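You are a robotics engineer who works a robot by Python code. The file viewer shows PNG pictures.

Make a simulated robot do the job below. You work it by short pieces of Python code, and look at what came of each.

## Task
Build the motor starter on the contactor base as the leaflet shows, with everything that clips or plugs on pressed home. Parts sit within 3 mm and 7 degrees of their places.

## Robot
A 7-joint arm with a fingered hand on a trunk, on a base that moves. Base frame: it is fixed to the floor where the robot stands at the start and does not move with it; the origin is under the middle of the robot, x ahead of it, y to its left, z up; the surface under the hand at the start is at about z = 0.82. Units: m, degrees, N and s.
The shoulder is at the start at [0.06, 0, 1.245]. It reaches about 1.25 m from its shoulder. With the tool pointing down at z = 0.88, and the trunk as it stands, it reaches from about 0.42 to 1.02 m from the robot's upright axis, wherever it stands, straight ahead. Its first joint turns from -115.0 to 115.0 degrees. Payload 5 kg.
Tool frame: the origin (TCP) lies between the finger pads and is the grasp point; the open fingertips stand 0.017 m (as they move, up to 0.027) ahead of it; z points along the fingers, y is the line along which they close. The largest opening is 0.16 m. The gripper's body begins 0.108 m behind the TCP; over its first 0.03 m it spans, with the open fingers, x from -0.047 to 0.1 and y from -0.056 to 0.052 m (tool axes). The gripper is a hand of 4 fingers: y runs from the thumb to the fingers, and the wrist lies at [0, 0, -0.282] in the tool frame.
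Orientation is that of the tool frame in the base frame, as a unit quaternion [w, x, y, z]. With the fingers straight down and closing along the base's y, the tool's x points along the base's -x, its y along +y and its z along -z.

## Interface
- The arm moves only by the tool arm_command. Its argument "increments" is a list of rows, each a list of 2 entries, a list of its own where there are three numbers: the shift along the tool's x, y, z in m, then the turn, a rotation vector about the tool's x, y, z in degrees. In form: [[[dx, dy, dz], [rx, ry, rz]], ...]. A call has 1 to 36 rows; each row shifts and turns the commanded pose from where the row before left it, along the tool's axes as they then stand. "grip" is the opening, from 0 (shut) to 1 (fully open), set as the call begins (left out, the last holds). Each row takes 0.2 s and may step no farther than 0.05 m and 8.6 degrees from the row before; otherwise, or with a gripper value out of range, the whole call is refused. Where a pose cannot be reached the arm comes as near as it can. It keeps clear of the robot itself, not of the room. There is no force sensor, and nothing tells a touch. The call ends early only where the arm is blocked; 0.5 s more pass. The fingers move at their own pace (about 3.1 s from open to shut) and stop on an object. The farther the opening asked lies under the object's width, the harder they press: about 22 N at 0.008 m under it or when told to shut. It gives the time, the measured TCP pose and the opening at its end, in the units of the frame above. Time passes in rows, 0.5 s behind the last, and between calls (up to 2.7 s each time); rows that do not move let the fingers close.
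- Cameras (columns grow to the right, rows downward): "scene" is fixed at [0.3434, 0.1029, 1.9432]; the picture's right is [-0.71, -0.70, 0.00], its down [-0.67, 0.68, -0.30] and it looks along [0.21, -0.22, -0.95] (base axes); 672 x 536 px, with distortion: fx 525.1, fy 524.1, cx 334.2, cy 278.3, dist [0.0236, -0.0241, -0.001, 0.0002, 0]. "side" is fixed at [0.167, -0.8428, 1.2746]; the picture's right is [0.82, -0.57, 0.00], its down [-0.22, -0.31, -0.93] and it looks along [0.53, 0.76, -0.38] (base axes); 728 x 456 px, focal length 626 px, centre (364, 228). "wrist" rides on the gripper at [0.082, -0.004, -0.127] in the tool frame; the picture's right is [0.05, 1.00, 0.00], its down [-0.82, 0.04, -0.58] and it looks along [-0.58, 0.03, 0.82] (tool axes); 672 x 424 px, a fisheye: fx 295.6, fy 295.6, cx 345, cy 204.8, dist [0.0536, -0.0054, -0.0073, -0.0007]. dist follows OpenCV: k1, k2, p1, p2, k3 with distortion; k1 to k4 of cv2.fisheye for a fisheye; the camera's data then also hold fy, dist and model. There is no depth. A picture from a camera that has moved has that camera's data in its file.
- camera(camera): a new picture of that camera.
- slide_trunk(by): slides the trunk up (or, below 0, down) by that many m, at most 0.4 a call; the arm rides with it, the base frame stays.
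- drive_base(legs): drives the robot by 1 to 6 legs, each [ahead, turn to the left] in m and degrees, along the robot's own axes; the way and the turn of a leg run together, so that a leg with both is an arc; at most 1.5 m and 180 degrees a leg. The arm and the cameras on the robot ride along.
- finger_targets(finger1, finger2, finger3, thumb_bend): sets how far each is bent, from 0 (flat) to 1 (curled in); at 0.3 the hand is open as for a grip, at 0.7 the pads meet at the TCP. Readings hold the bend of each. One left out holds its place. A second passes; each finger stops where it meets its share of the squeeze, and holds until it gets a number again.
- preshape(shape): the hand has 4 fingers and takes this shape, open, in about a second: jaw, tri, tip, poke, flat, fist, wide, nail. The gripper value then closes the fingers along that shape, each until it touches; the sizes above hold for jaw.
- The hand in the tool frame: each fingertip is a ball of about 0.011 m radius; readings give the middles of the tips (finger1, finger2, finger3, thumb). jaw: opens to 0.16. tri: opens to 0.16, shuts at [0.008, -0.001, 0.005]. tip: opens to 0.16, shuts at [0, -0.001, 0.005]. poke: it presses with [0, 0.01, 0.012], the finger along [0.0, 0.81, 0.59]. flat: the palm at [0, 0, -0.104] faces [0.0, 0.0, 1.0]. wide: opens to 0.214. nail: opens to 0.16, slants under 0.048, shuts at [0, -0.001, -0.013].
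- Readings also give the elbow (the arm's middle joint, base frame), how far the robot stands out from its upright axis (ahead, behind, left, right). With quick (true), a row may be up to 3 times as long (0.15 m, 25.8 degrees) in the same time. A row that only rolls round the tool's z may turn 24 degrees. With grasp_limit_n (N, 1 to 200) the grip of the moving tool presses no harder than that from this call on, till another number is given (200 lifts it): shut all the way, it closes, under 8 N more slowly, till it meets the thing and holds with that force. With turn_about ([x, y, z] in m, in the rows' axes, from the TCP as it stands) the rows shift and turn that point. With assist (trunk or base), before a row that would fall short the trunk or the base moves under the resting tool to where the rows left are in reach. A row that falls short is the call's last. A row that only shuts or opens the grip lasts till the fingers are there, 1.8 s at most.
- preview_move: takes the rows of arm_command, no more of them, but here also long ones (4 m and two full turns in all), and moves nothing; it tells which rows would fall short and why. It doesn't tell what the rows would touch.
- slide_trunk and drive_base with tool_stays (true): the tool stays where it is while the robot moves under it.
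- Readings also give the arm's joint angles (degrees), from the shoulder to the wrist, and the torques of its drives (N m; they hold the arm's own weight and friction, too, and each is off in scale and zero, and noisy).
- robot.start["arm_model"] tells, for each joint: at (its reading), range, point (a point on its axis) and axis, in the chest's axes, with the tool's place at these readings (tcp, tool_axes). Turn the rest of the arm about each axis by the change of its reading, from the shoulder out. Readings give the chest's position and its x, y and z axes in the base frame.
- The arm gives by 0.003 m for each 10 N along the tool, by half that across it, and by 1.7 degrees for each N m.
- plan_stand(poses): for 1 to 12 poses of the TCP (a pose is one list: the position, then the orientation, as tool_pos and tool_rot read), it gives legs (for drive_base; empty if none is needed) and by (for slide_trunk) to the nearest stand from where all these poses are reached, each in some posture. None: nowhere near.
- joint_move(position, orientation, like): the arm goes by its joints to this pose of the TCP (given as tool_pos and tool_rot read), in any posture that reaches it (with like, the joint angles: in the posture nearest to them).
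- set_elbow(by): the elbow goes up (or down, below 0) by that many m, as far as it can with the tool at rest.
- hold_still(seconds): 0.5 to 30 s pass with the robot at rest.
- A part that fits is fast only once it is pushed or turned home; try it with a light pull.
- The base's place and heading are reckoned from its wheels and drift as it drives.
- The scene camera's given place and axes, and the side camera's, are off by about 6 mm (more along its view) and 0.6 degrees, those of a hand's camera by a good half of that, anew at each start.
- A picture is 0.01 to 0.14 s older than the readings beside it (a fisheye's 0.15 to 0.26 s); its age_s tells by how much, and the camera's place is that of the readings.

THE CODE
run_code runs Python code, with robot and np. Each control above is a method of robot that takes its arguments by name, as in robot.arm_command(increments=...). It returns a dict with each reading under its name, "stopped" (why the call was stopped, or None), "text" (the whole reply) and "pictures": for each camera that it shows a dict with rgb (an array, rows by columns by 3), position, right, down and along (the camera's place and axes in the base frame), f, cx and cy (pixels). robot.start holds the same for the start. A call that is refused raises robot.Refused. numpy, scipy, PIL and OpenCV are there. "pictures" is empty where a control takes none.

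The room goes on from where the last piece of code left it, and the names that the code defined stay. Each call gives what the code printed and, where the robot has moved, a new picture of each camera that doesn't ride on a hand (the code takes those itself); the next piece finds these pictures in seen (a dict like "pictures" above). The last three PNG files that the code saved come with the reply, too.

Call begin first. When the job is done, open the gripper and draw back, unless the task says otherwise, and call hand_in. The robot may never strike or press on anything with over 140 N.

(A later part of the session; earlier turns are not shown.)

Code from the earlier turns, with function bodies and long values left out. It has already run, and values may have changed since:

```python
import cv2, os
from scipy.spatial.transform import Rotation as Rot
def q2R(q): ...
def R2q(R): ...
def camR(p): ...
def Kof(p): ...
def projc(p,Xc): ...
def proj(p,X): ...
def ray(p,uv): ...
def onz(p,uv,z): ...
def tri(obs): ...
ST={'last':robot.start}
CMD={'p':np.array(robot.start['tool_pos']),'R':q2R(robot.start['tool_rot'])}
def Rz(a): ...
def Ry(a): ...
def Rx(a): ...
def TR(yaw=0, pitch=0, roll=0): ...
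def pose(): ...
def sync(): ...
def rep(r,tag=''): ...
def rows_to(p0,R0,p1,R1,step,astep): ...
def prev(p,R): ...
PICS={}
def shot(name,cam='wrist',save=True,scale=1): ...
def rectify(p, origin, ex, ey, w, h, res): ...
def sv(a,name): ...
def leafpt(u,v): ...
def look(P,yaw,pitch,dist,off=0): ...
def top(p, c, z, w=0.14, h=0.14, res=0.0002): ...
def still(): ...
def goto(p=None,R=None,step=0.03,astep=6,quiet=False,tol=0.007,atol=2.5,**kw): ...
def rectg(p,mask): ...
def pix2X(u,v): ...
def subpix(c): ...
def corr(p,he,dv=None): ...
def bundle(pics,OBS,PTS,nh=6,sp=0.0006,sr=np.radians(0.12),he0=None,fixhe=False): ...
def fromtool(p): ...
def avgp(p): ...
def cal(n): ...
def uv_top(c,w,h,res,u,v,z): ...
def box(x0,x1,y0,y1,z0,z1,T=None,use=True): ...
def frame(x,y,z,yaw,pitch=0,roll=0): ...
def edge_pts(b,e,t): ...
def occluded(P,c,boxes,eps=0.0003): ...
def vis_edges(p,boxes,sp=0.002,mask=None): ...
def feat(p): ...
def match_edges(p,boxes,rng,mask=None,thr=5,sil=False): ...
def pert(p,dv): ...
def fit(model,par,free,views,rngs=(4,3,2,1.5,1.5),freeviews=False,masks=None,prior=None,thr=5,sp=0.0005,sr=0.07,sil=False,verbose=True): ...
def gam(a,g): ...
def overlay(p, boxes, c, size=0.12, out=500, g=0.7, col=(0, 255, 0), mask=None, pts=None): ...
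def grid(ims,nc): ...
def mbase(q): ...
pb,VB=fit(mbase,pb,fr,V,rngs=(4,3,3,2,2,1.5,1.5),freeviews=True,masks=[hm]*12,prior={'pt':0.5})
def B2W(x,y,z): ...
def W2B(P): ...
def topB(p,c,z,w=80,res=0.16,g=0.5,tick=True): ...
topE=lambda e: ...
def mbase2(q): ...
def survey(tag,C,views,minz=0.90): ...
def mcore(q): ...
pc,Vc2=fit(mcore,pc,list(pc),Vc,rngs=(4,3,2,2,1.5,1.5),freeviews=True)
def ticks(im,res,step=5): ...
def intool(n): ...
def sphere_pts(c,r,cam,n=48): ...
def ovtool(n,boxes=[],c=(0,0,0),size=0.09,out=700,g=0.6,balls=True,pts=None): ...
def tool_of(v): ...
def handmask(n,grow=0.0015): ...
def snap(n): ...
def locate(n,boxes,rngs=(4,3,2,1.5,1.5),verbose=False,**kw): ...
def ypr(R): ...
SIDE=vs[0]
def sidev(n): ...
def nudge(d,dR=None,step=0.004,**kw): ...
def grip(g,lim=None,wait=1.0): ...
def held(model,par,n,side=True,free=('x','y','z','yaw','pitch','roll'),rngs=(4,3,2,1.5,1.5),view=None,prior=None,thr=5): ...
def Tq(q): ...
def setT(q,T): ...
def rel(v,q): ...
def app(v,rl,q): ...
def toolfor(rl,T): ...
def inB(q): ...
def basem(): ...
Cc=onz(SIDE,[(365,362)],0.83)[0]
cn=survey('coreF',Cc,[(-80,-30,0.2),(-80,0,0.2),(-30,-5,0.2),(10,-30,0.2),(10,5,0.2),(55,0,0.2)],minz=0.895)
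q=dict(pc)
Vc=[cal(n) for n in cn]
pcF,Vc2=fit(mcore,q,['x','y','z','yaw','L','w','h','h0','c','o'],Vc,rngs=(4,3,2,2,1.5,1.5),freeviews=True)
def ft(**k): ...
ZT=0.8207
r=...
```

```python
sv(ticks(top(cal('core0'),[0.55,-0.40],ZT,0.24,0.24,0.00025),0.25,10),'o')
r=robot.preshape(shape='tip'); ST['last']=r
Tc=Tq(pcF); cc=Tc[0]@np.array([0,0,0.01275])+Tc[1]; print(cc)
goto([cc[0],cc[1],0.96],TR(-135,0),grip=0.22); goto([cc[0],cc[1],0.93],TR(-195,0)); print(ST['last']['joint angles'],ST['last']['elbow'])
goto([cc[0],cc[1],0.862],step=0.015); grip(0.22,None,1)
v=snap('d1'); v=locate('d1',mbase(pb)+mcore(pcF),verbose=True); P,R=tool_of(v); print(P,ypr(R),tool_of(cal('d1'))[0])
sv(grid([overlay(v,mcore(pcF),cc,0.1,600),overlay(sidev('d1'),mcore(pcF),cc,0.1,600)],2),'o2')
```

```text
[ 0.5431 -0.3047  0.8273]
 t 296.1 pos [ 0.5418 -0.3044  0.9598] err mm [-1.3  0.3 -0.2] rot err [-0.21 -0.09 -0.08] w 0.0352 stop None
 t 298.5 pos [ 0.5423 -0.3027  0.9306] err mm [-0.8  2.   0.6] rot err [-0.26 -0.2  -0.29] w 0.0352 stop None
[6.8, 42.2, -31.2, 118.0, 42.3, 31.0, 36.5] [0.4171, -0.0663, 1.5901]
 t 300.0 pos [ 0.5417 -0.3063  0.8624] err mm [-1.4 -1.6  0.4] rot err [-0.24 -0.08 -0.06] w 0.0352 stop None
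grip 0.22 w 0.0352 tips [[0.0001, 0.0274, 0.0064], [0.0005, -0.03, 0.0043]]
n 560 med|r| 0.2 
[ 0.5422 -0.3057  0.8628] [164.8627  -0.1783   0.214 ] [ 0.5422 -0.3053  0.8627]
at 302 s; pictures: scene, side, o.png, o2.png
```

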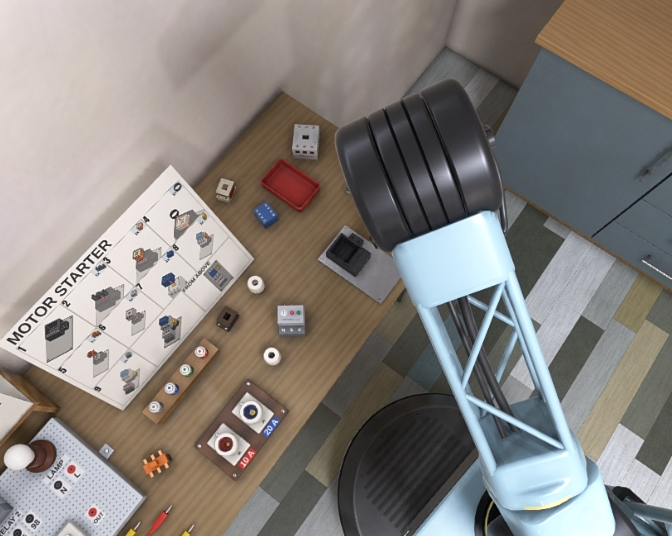

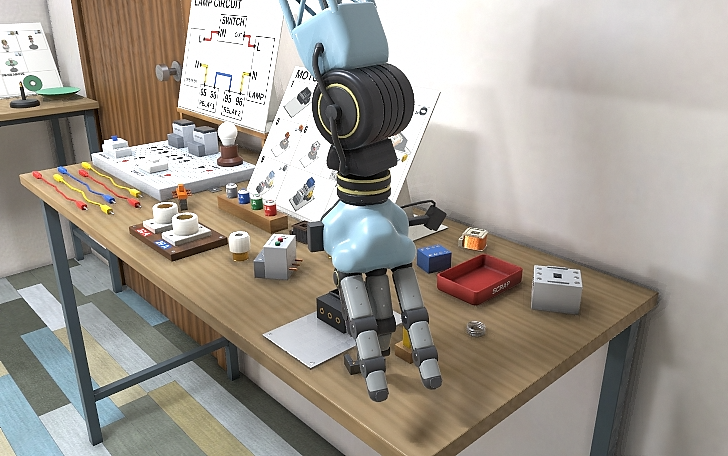

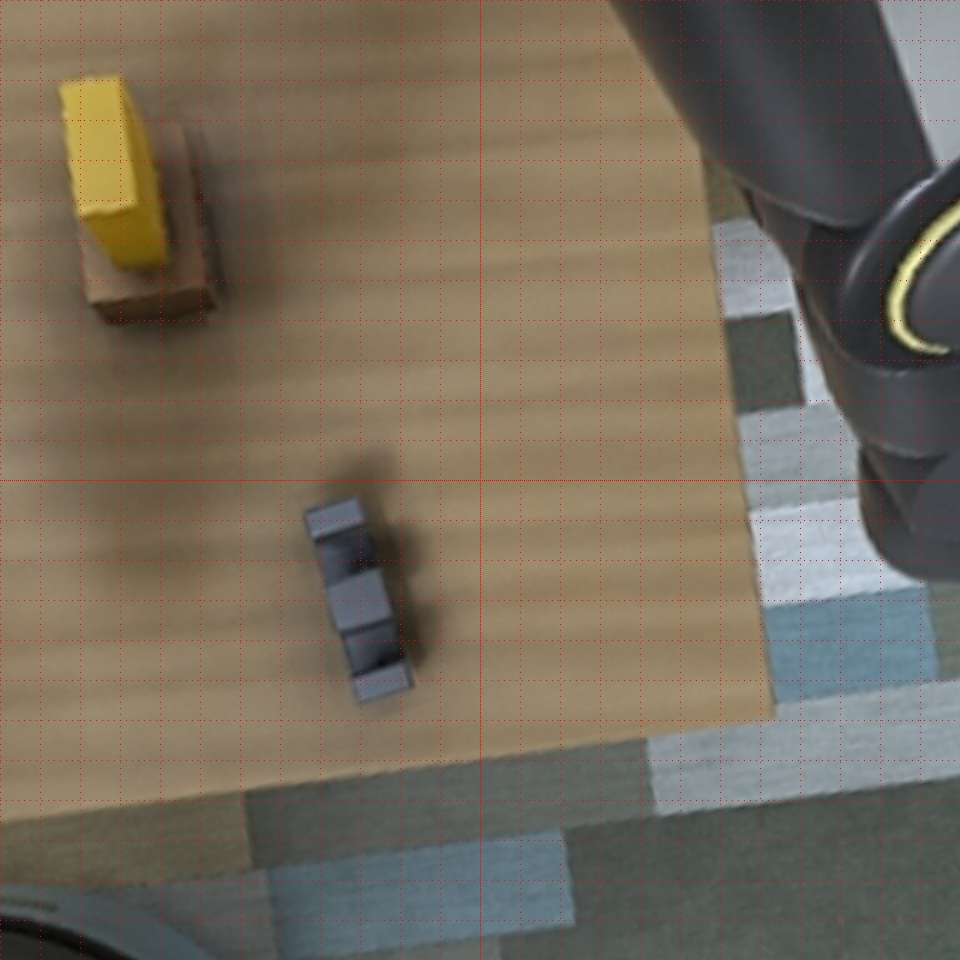

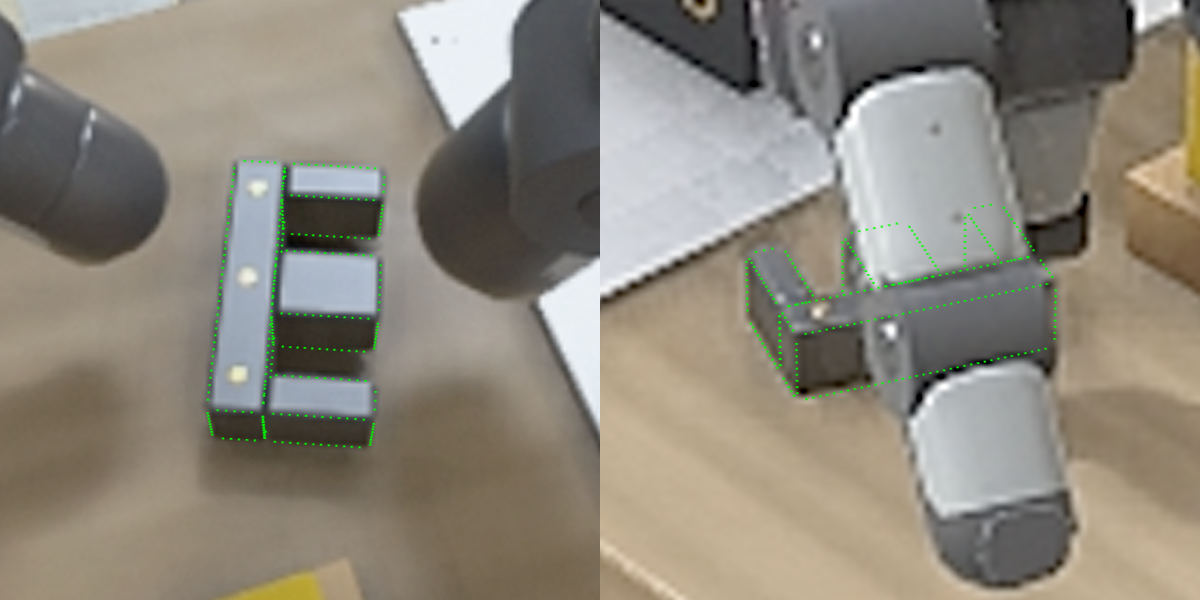

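```python
CNT=[0]
def nm(t): CNT[0]+=1; return '%s_%d'%(t,CNT[0])
def where(boxes,tag='v'):
    n=nm(tag); snap(n); v=locate(n,boxes); P,R=tool_of(v); return n,v,P,R
def servo(tp,boxes,tR=None,it=3,tol=0.0005,step=0.004,gain=1.0,maxd=0.03):
    for i in range(it+1):
        n,v,P,R=where(boxes); d=np.array(tp)-P
        dR=None if tR is None else tR@R.T
        print(' at',P,'ypr',ypr(R).round(2),'d',(d*1000).round(2),'vs reading',((P-tool_of(cal(n))[0])*1000).round(1))
        if i==it or (abs(d).max()<tol): break
        assert np.linalg.norm(d)<maxd
        nudge(d*gain,dR if dR is not None and Rot.from_matrix(dR).magnitude()>np.radians(0.4) else None,step=step,quiet=True)
    return n,v,P,R
bx=mbase(pb)+mcore(pcF)
servo([cc[0],cc[1],0.845],bx,it=1)
servo([cc[0],cc[1],0.8402],bx,it=2)
grip(0.13,12,1.5)
nudge([0,0,0.003],step=0.0015)
n=nm('d'); v=snap(n); print(ST['last']['gripper_width'],ST['last']['fingertips'])
q=held(mcore,pcF,n,side=False,prior=dict(pitch=3,roll=3))
sv(grid([overlay(v,mcore(q),cc,0.1,600),overlay(sidev(n),mcore(q),cc,0.1,600)],2),'o2')
```

```text
at [ 0.5422 -0.3057  0.8628] ypr [164.86  -0.18   0.21] d [  0.9    0.98 -17.82] vs reading [-0.  -0.4  0.1]
 at [ 0.5432 -0.3031  0.8443] ypr [164.88  -0.07   0.2 ] d [-0.06 -1.68  0.7 ] vs reading [-0.4  0.4  0.4]
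 at [ 0.5432 -0.303   0.8443] ypr [164.87  -0.07   0.21] d [-0.05 -1.78 -4.12] vs reading [-0.3  0.5  0.4]
 at [ 0.5437 -0.3048  0.8393] ypr [164.9   -0.08   0.2 ] d [-0.56  0.04  0.86] vs reading [ 0.2  0.2 -0.4]
 at [ 0.5422 -0.3048  0.8403] ypr [164.87  -0.1    0.26] d [ 0.88  0.05 -0.15] vs reading [ 0.4 -0.1 -1.3]
grip 0.13 w 0.0229 tips [[-0.0003, 0.0214, 0.0063], [-0.0005, -0.0229, 0.0041]]
 t 310.5 pos [ 0.5411 -0.3055  0.8436] err mm [-2.3  0.  -0.3] rot err [-0.26 -0.2  -0.17] w 0.0216 stop None
0.0199 [[0.0301, 0.1097, -0.0029], [-0.0005, 0.0206, 0.0057], [-0.03, 0.1094, -0.0033], [0.0001, -0.0217, 0.0039]]
n 127 med|r| 0.23 x=538.70(0.39) y=-316.85(0.07) z=829.53(0.66) yaw=-15.04(0.17) pitch=-1.93(0.54) roll=-94.38(0.41)
at 311 s; pictures: scene, side, o2.png
```

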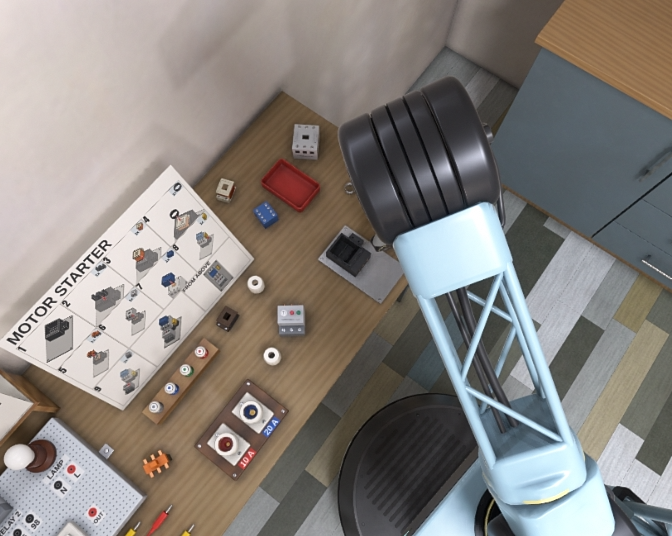

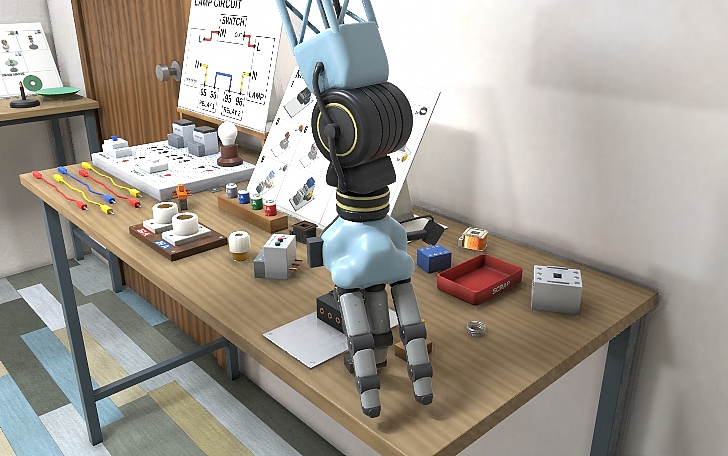

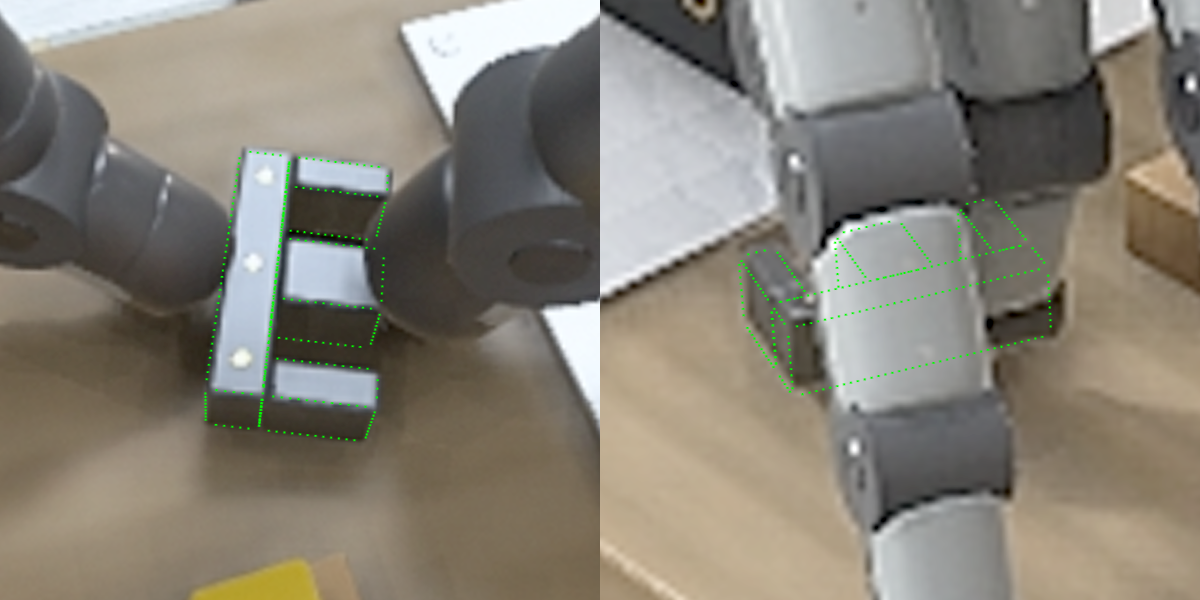

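```python
nudge([0,0,-0.002]); grip(0.2,None,1)
n=nm('d'); v=snap(n); v=locate(n,mbase(pb)); pcF=held(mcore,pcF,n,side=False,free=('x','y','yaw'),view=v)
Tc=Tq(pcF); cc=Tc[0]@np.array([0,0,0.01275])+Tc[1]; print(cc)
bx=mbase(pb)+mcore(pcF)
servo([cc[0],cc[1],0.8399],bx,it=2)
grip(0.14,6,1.5)
nudge([0,-0.04,0],step=0.005); print(ST['last']['fingertips'])
n=nm('d'); v=snap(n); q=dict(pcF);q['y']-=40
q=held(mcore,q,n,side=False,prior=dict(pitch=3,roll=3))
sv(grid([overlay(v,mcore(q),Tq(q)[1],0.1,600),overlay(sidev(n),mcore(q),Tq(q)[1],0.1,600)],2),'o2')
```

```text
t 311.7 pos [ 0.5394 -0.3056  0.8417] err mm [-4.  -0.1 -0.2] rot err [-0.26 -0.2  -0.06] w 0.0209 stop None
grip 0.2 w 0.0317 tips [[0.0003, 0.0271, 0.0066], [-0.0001, -0.029, 0.0043]]
n 107 med|r| 0.26 x=539.36(0.08) y=-318.01(0.06) yaw=-14.72(0.18)
[ 0.5426 -0.3057  0.8273]
 at [ 0.5413 -0.3049  0.8411] ypr [164.87  -0.13   0.21] d [ 1.3  -0.82 -1.24] vs reading [ 0.1 -0.9 -0.4]
 at [ 0.5436 -0.3057  0.8399] ypr [164.89  -0.08   0.17] d [-1.03  0.01 -0.02] vs reading [ 0.4 -0.7 -0.5]
 at [ 0.5429 -0.3064  0.8398] ypr [164.88  -0.1    0.2 ] d [-0.31  0.69  0.06] vs reading [ 0.6 -0.4  0.1]
grip 0.14 w 0.0237 tips [[-0.0001, 0.0203, 0.0058], [-0.0001, -0.024, 0.0036]]
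 t 322.1 pos [ 0.5435 -0.3464  0.8402] err mm [-0.2 -0.1 -0.5] rot err [-0.24 -0.08 -0.17] w 0.0237 stop None
[[0.0298, 0.1033, 0.0016], [-0.0001, 0.0203, 0.0058], [-0.0306, 0.1033, 0.0007], [-0.0001, -0.024, 0.0036]]
n 135 med|r| 0.36 x=539.77(0.41) y=-358.33(0.07) z=828.21(0.67) yaw=-14.49(0.18) pitch=-1.78(0.55) roll=-93.81(0.45)
at 323 s; pictures: scene, side, o2.png
```

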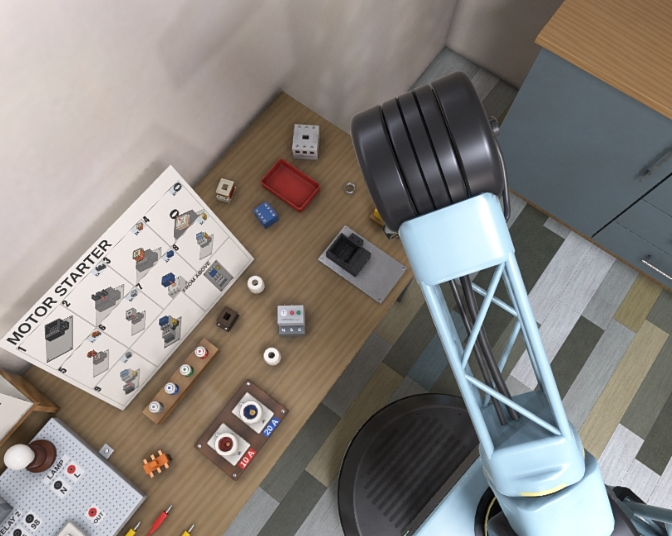

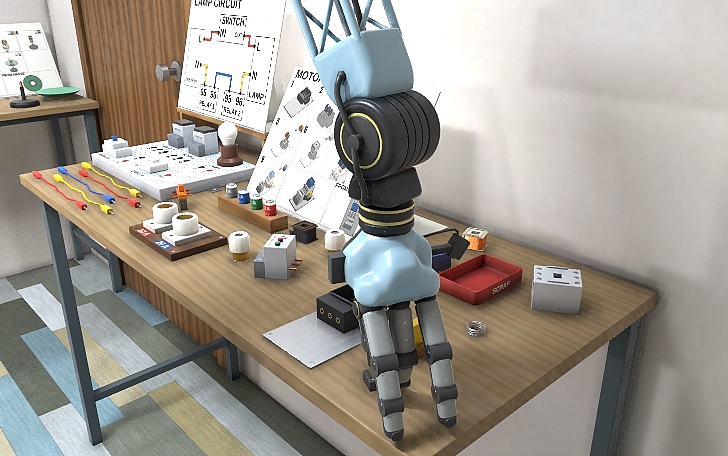

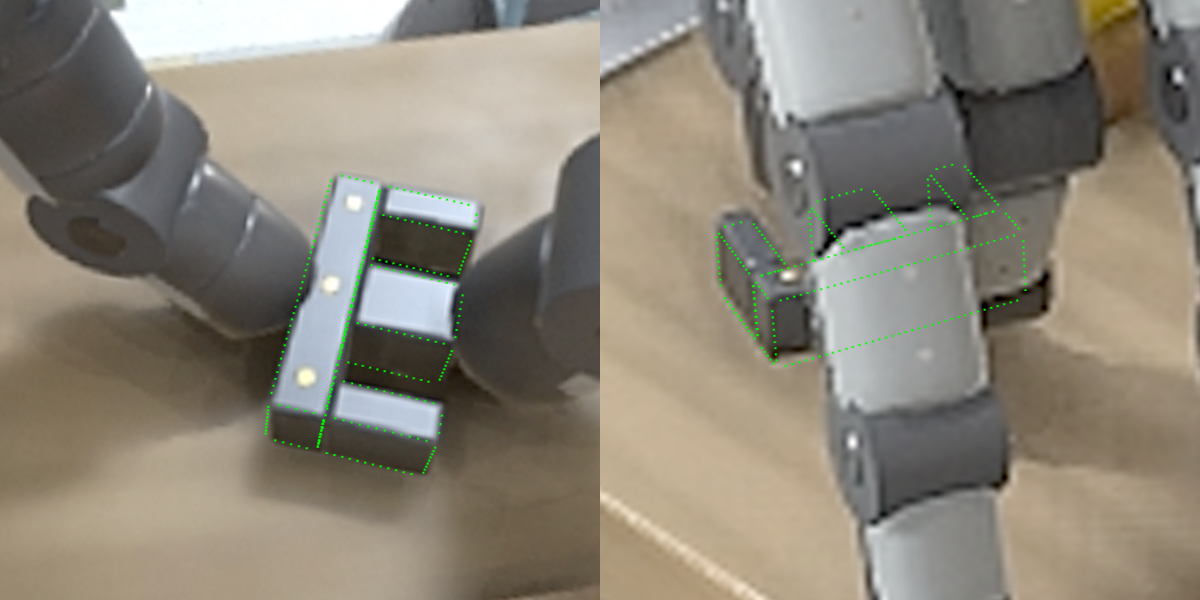

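```python
goto([0.55,-0.398,CMD['p'][2]],step=0.005); print(ST['last']['fingertips'])
goto(None,TR(-140,0),astep=4); print(ST['last']['fingertips'])
goto(None,TR(-82.4,0),astep=4); print(ST['last']['fingertips'])
grip(0.22,None,1); nudge([0,0,0.03],step=0.01)
n=nm('d'); v=snap(n); q=dict(pcF); q.update(x=563,y=-396.3,yaw=97.6,z=827.3,pitch=0,roll=-90)
pcG=held(mcore,q,n,side=False,free=('x','y','yaw'),rngs=(6,4,3,2,1.5))
sv(grid([overlay(v,mcore(pcG),Tq(q)[1],0.1,600),overlay(sidev(n),mcore(pcG),Tq(q)[1],0.1,600)],2),'o2')
```

```text
t 325.3 pos [ 0.5491 -0.3971  0.8416] err mm [-0.9  0.9  0.9] rot err [-0.24 -0.08 -0.17] w 0.0235 stop None
[[0.0304, 0.1081, -0.0017], [-0.0001, 0.0203, 0.0058], [-0.0307, 0.1081, -0.0013], [-0.0001, -0.024, 0.0036]]
 t 328.6 pos [ 0.5502 -0.3983  0.8404] err mm [ 0.2 -0.3 -0.3] rot err [-0.22 -0.08 -0.01] w 0.0232 stop None
[[0.0298, 0.1149, -0.0072], [0.0001, 0.0223, 0.0059], [-0.0303, 0.1189, -0.0107], [-0.0001, -0.024, 0.0036]]
 t 332.1 pos [ 0.5505 -0.3983  0.8401] err mm [ 0.5 -0.3 -0.6] rot err [-0.32 -0.02 -0.06] w 0.0233 stop None
[[0.0302, 0.1135, -0.004], [0.0001, 0.0223, 0.0059], [-0.0296, 0.1148, -0.0074], [-0.0001, -0.024, 0.0036]]
grip 0.22 w 0.0348 tips [[-0.0006, 0.0281, 0.0065], [0.0007, -0.0296, 0.0046]]
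 t 335.7 pos [ 0.5498 -0.3986  0.8693] err mm [-0.2 -0.6 -1.4] rot err [-0.32 -0.02 -0.22] w 0.0348 stop None
n 158 med|r| 0.22 x=562.12(0.05) y=-398.29(0.08) yaw=91.20(0.20)
at 336 s; pictures: scene, side, o2.png
```

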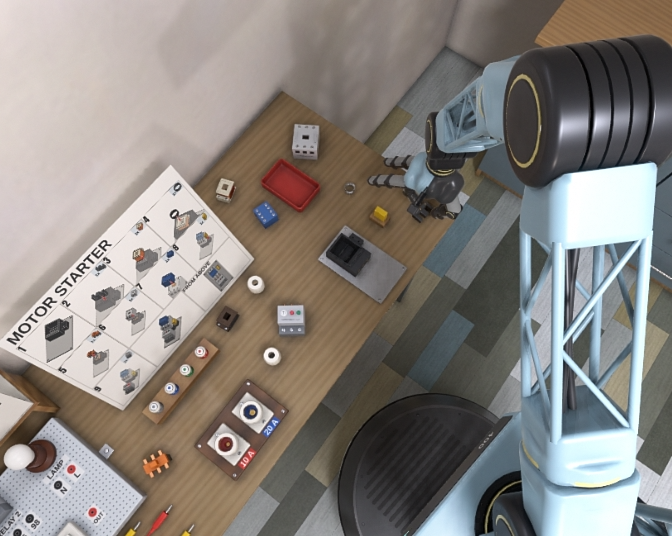

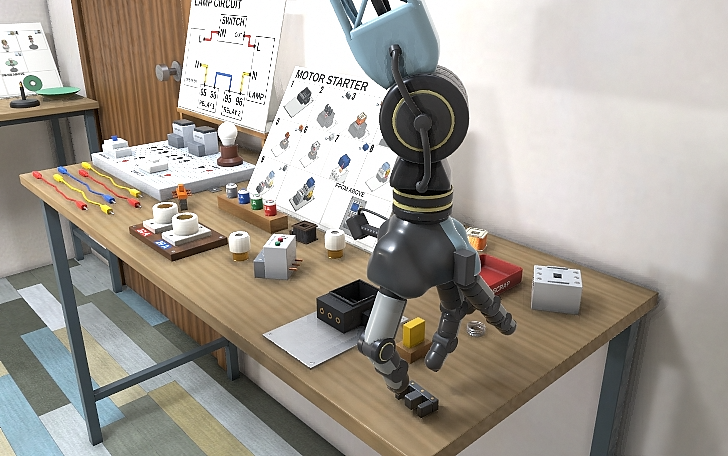

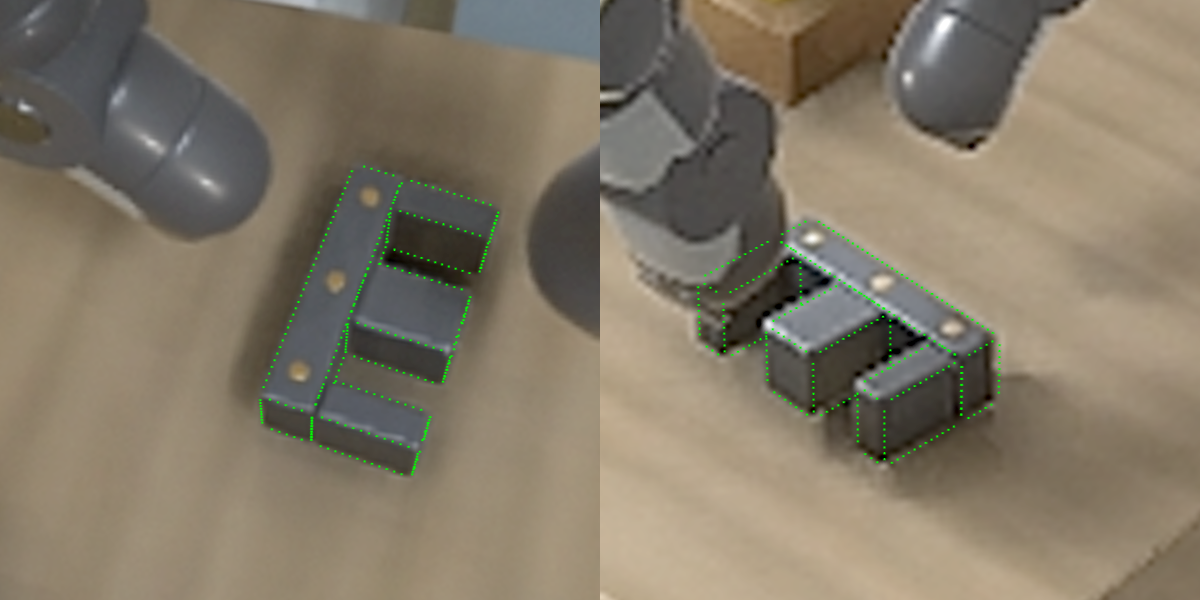

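```python
Tc=Tq(pcG); yw=pcG['yaw']-270
cpt=Tc[0]@np.array([0,0,0.018])+Tc[1]; Rg=TR(yw,-55); Pg=cpt-Rg@np.array([0,-0.0006,0.005]); Pg[2]=ZT+0.0150; print(cpt,Pg)
goto([0.545,-0.398,0.93],grip=0.335); goto(None,TR(yw,0),astep=8)
prev([Pg[0],Pg[1],0.92],Rg)
goto([Pg[0],Pg[1],0.92],Rg); print(ST['last']['joint angles'],ST['last']['elbow'])
goto(Pg+[0,0,0.025],step=0.012); print(ST['last']['fingertips'],ST['last']['joint angles'],ST['last']['elbow'])
bx=mcore(pcG)+mbase(pb)
n,v,P,R=servo(Pg+[0,0,0.022],bx,it=1)
sv(grid([overlay(v,mcore(pcG),cpt,0.12,600),overlay(sidev(n),mcore(pcG),cpt,0.12,600)],2),'o2')
```

```text
[ 0.5441 -0.3987  0.8273] [ 0.54   -0.3993  0.8357]
 t 337.1 pos [ 0.5409 -0.397   0.9286] err mm [-4.1  1.  -1.4] rot err [-0.24 -0.1  -0.22] w 0.0531 stop None
 t 340.1 pos [ 0.5431 -0.3985  0.9293] err mm [-1.9 -0.5 -0.7] rot err [ 0.   -0.11 -0.4 ] w 0.0534 stop None
every row is in reach
fingertips at the last pose, as now bent (base frame): [[0.546, -0.524, 0.954], [0.544, -0.436, 0.917], [0.513, -0.523, 0.903], [0.541, -0.36, 0.918]]
 t 342.6 pos [ 0.5382 -0.4     0.9204] err mm [-1.8 -0.7  0.4] rot err [-0.17  0.07 -0.12] w 0.0535 stop None
[61.8, 49.0, 3.7, 128.0, 118.8, 51.0, -88.7] [0.2552, -0.3535, 1.541]
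 t 343.9 pos [ 0.5403 -0.3984  0.8597] err mm [ 0.3  0.9 -1. ] rot err [-0.22 -0.03 -0.28] w 0.0535 stop None
[[0.0302, 0.1251, -0.0157], [0.0001, 0.0372, 0.0057], [-0.0301, 0.1232, -0.0127], [0.0001, -0.0393, 0.0044]] [60.9, 56.7, 2.7, 124.7, 121.5, 53.7, -93.1] [0.2718, -0.3823, 1.4813]
 at [ 0.5405 -0.3982  0.8601] ypr [-178.69  -54.8     0.45] d [-0.49 -1.12 -2.4 ] vs reading [ 0.7 -0.7 -0.1]
 at [ 0.5392 -0.3998  0.8579] ypr [-178.7   -54.82    0.41] d [ 0.87  0.41 -0.23] vs reading [0.8 0.  0.6]
at 346 s; pictures: scene, side, o2.png
```

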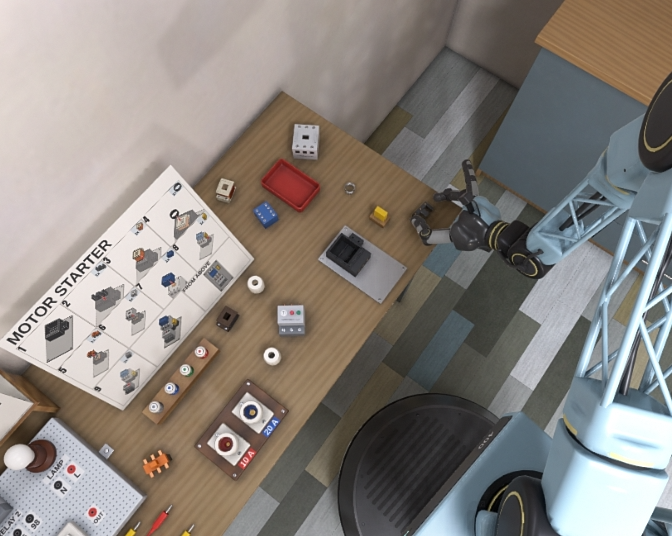

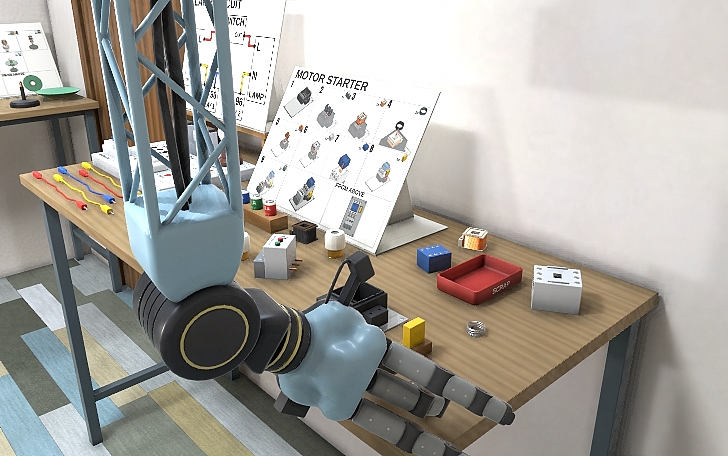

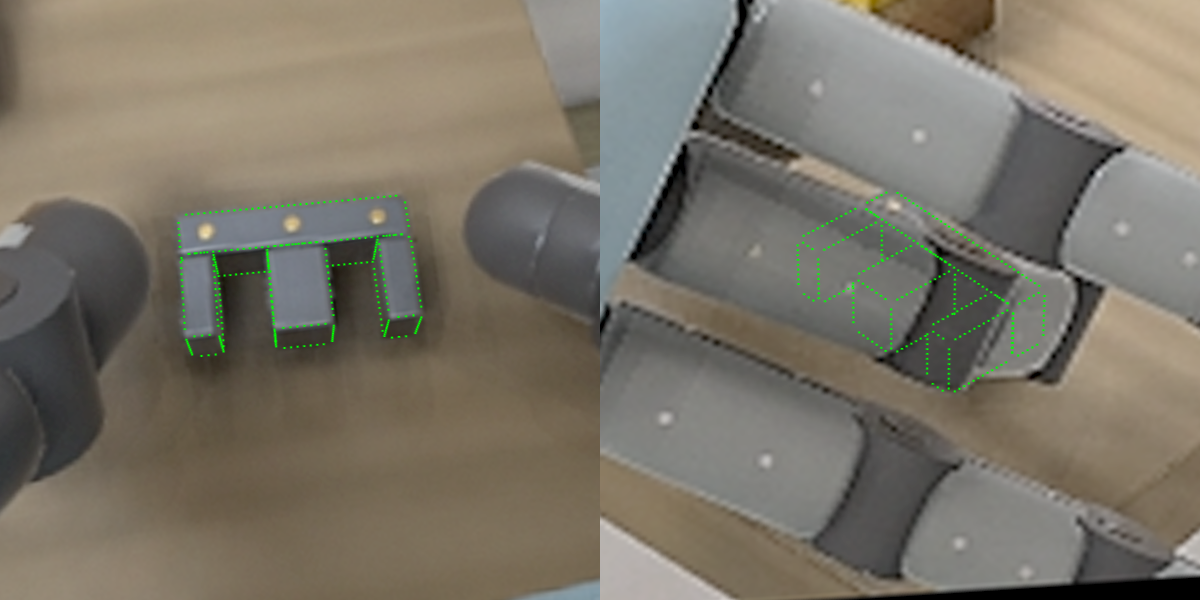

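```python
n,v,P,R=servo(Pg+[0,0,0.004],bx,it=1)
n,v,P,R=servo(Pg,bx,it=2)
grip(0.25,14,1.5); print(ST['last']['fingertips'])
nudge([-0.028,-0.014,0],step=0.005); print(ST['last']['fingertips'])
n=nm('d'); v=snap(n); q=dict(pcG);q['x']-=28;q['y']-=14
q=held(mcore,q,n,side=False,prior=dict(pitch=3,roll=3,z=1))
sv(grid([overlay(v,mcore(q),Tq(q)[1],0.12,600),overlay(sidev(n),mcore(q),Tq(q)[1],0.12,600)],2),'o2')
piv=np.array([q['x']*1e-3,q['y']*1e-3,ZT]); axv=Rz(yw)@np.array([0,-1.,0]); print(axv)
def arc_rows(piv,axv,ang,n,lift=0):
    rows=[];p,R=CMD['p'].copy(),CMD['R'].copy(); p0,R0=p.copy(),R.copy(); Pm=pose()[0]
    for i in range(1,n+1):
        Q=Rot.from_rotvec(axv*np.radians(ang*i/n)).as_matrix(); p1=piv+Q@(p0-piv)+np.array([0,0,lift*i/n]); R1=Q@R0
        rows+=rows_to(p,R,p1,R1,0.05,8.5); p,R=p1,R1
    return rows,p,R
rows,pe,Re=arc_rows(piv,axv,82,11); print(pe,ypr(Re)); print(robot.preview_move(increments=rows)['text'])
```

```text
at [ 0.5392 -0.3997  0.858 ] ypr [-178.69  -54.82    0.42] d [  0.87   0.4  -18.27] vs reading [0.8 0.1 0.6]
 at [ 0.5403 -0.3995  0.8403] ypr [-178.69  -54.84    0.42] d [-0.26  0.19 -0.56] vs reading [0.4 0.3 0. ]
 at [ 0.5403 -0.3996  0.8403] ypr [-178.72  -54.84    0.4 ] d [-0.26  0.22 -4.57] vs reading [0.4 0.3 0. ]
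 at [ 0.5407 -0.3984  0.8371] ypr [-179.08  -55.      0.01] d [-0.61 -0.9  -1.38] vs reading [ 1.2 -0.5 -0.1]
 at [ 0.5402 -0.3999  0.8368] ypr [-179.72  -55.23   -0.74] d [-0.18  0.54 -1.13] vs reading [1.1 0.1 0.9]
grip 0.25 w 0.0431 tips [[0.0, 0.0284, 0.0054], [0.0, -0.0371, 0.0048]]
[[0.0299, 0.0938, 0.0051], [0.0, 0.0284, 0.0054], [-0.0294, 0.0983, 0.0032], [0.0, -0.0371, 0.0048]]
 t 355.5 pos [ 0.5116 -0.4139  0.8366] err mm [0.  0.8 2.5] rot err [ 0.56 -0.28 -0.52] w 0.0427 stop None
[[0.0299, 0.0938, 0.0051], [0.0, 0.0284, 0.0054], [-0.0304, 0.0948, 0.0049], [0.0006, -0.0361, 0.0032]]
n 124 med|r| 0.3 x=532.48(0.25) y=-411.24(0.14) z=828.39(0.47) yaw=88.79(0.36) pitch=1.15(0.63) roll=-89.50(0.69)
[-0.0209  0.9998  0.    ]
[ 0.5429 -0.4141  0.8434] [-178.8021   27.        0.    ]
every row is in reach
fingertips at the last pose, as now bent (base frame): [[0.568, -0.507, 0.825], [0.54, -0.442, 0.839], [0.514, -0.509, 0.852], [0.539, -0.378, 0.839]]
at 356 s; pictures: scene, side, o2.png
```

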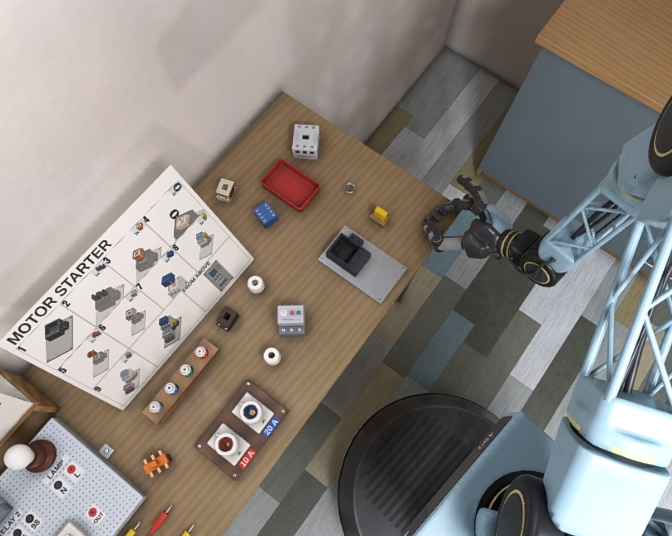

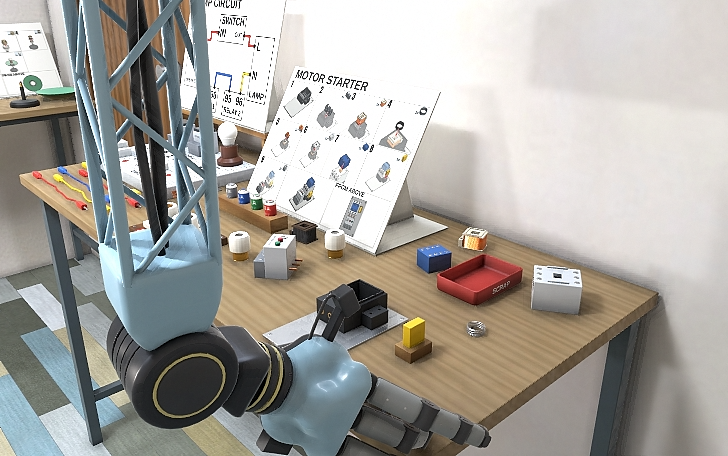

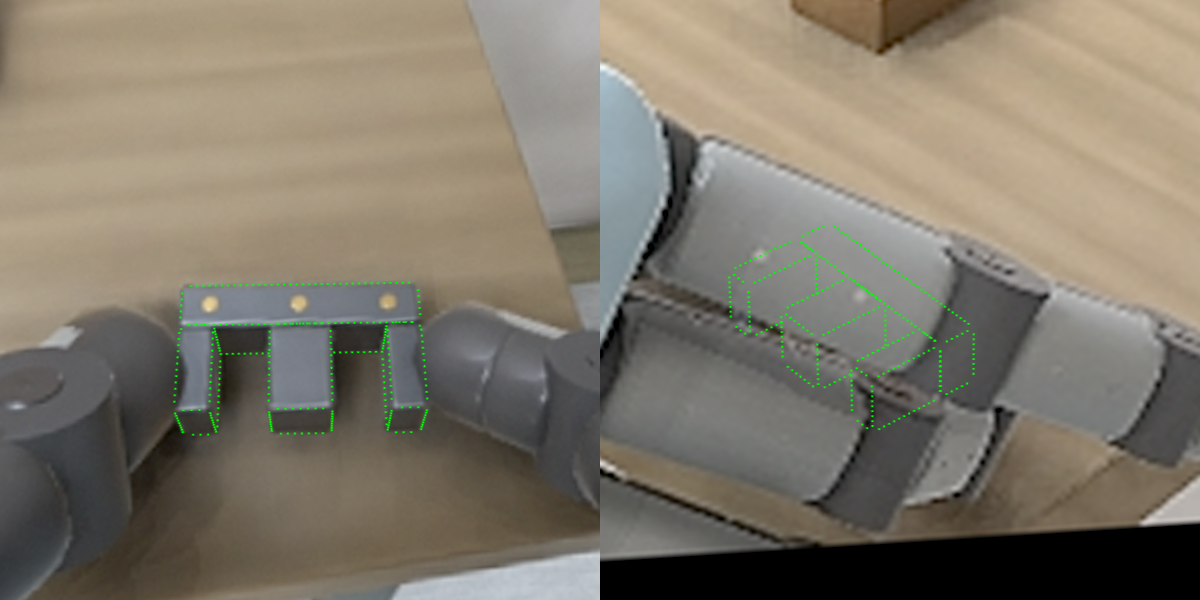

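```python
REL=rel(v,q)
def runrows(rows,p,R,**kw):
    r=robot.arm_command(increments=rows,**kw); ST['last']=r
    if r['stopped'] or 'short' in r['text']: print(r['text']); sync(); raise RuntimeError('stopped')
    CMD['p'],CMD['R']=p,R; rep(r)
rows,pe,Re=arc_rows(piv-[0,0,0.0025],axv,60,9,lift=0.0025); runrows(rows,pe,Re); print(ST['last']['fingertips'])
n=nm('d'); v=snap(n); q=held(mcore,app(v,REL,pc),n,side=False,prior=dict(pitch=3,roll=5))
sv(grid([overlay(v,mcore(q),Tq(q)[1],0.12,600),overlay(sidev(n),mcore(q),Tq(q)[1],0.12,600)],2),'o2')
```

```text
t 358.9 pos [ 0.5336 -0.4141  0.8468] err mm [-2.2  0.1 -0. ] rot err [-0.2  -0.19 -0.5 ] w 0.0425 stop None
[[0.0299, 0.0938, 0.0051], [-0.0001, 0.0292, 0.0065], [-0.0302, 0.0944, 0.0056], [0.0002, -0.0346, 0.0042]]
n 145 med|r| 0.35 x=536.86(0.29) y=-412.46(0.10) z=823.23(0.39) yaw=89.16(0.35) pitch=-0.46(0.45) roll=-31.63(0.51)
at 359 s; pictures: scene, side, o2.png
```

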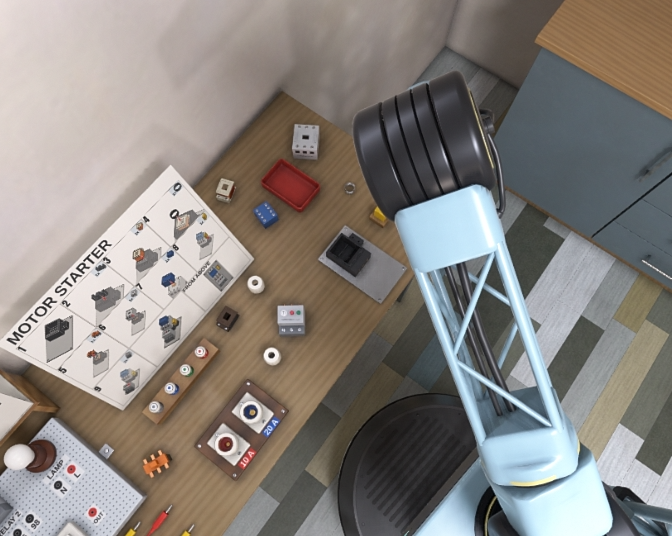

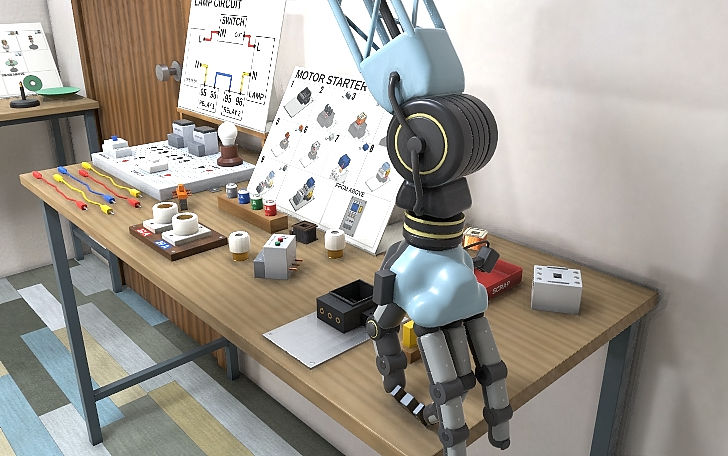

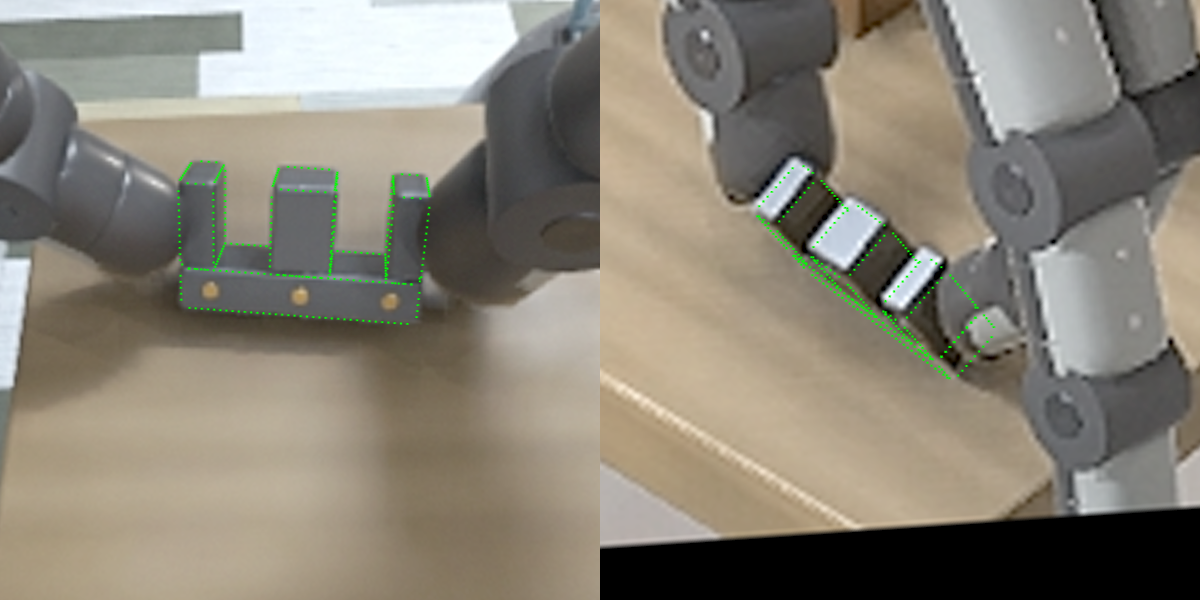

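```python
REL=rel(v,q); T=Tq(q); piv=T[0]@np.array([0,0.0065,0])+T[1]; print(piv)
piv[2]=ZT; piv=piv+(CMD['p']-pose()[0])
rows,pe,Re=arc_rows(piv,axv,26,5,lift=0.0003); runrows(rows,pe,Re); print(ST['last']['fingertips'])
n=nm('d'); v=snap(n); q=held(mcore,app(v,REL,pc),n,side=False,prior=dict(pitch=3,roll=5))
assert abs(q['roll'])<15
grip(0.29,None,1); grip(0.38,None,1)
n=nm('d'); v=snap(n); q['roll']=0;q['pitch']=0; q=held(mcore,q,n,side=False,prior=dict(pitch=3,roll=5))
sv(grid([overlay(v,mcore(q),Tq(q)[1],0.12,600),overlay(sidev(n),mcore(q),Tq(q)[1],0.12,600)],2),'o2')
```

```text
[ 0.5313 -0.4124  0.8198]
 t 360.7 pos [ 0.5453 -0.4127  0.8438] err mm [-1.4  1.3  0.3] rot err [-0.37 -0.26 -0.38] w 0.0425 stop None
[[0.0299, 0.0938, 0.0051], [-0.0001, 0.0292, 0.0065], [-0.0302, 0.0944, 0.0056], [0.0002, -0.0346, 0.0042]]
n 122 med|r| 0.34 x=538.53(0.43) y=-410.88(0.09) z=821.75(0.22) yaw=91.24(0.50) pitch=1.04(0.30) roll=-4.38(0.51)
grip 0.29 w 0.0459 tips [[-0.0004, 0.0305, 0.0059], [0.0005, -0.0366, 0.0042]]
grip 0.38 w 0.0603 tips [[0.0005, 0.0399, 0.0058], [-0.0002, -0.0429, 0.0041]]
n 148 med|r| 0.39 x=538.26(0.34) y=-411.41(0.09) z=820.78(0.18) yaw=91.64(0.47) pitch=0.78(0.29) roll=0.21(0.47)
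at 365 s; pictures: scene, side, o2.png
```

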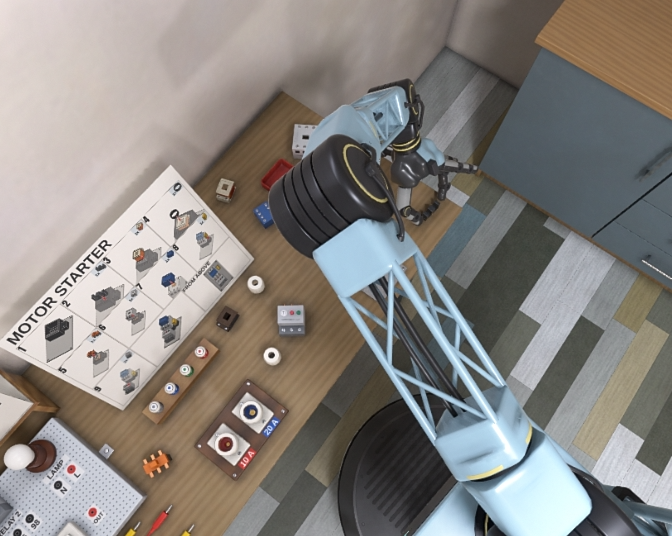

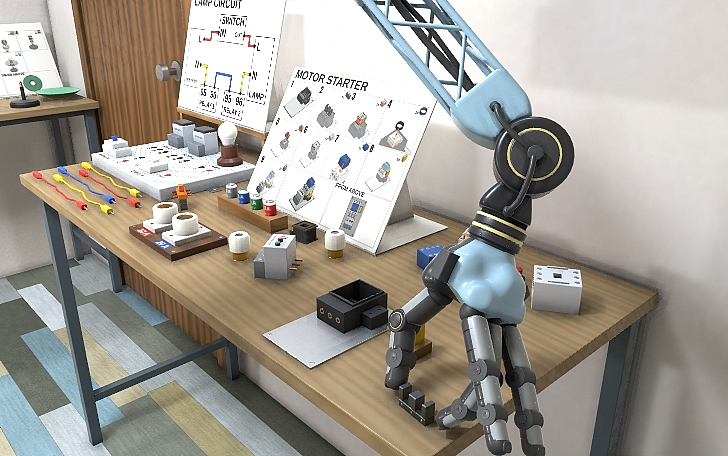

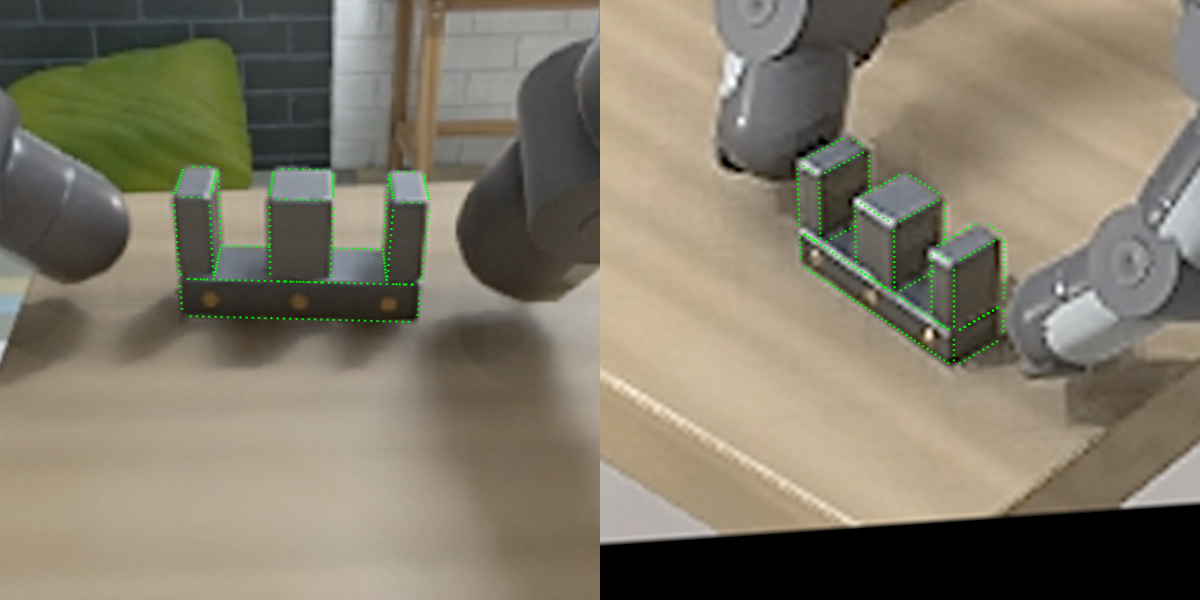

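```python
nudge([0,0,0.06],step=0.012)
goto([0.54,-0.41,0.93],TR(-178.8,0)); goto(None,TR(-88.4,0),astep=8,grip=0.12); print(ST['last']['joint angles'],ST['last']['elbow'])
goto([0.5383,-0.4114,0.885],step=0.015); grip(0.12,None,1)
n=nm('e'); v=snap(n); q.update(z=ZT*1e3,pitch=0,roll=0); pcH=held(mcore,q,n,side=False,free=('x','y','yaw'))
sv(grid([overlay(v,mcore(pcH),Tq(q)[1],0.1,600),overlay(sidev(n),mcore(pcH),Tq(q)[1],0.1,600)],2),'o2')
```

```text
t 366.9 pos [ 0.5455 -0.4136  0.9028] err mm [-1.2  0.4 -0.7] rot err [-0.44 -0.37 -0.24] w 0.0604 stop None
 t 369.3 pos [ 0.5402 -0.4105  0.928 ] err mm [ 0.2 -0.5 -2. ] rot err [-0.12  0.11 -0.05] w 0.0604 stop None
 t 372.1 pos [ 0.5397 -0.4097  0.9299] err mm [-0.3  0.3 -0.1] rot err [-0.24 -0.08 -0.3 ] w 0.0188 stop None
[32.5, 41.8, -10.2, 109.0, 13.3, 30.0, -52.9] [0.3614, -0.2009, 1.5875]
 t 373.3 pos [ 0.5387 -0.4129  0.8857] err mm [ 0.4 -1.5  0.7] rot err [-0.24 -0.08 -0.39] w 0.0188 stop None
grip 0.12 w 0.0188 tips [[0.0004, 0.0202, 0.0061], [0.0, -0.0217, 0.0041]]
n 173 med|r| 0.29 x=537.36(0.05) y=-412.77(0.09) yaw=90.50(0.16)
at 375 s; pictures: scene, side, o2.png
```

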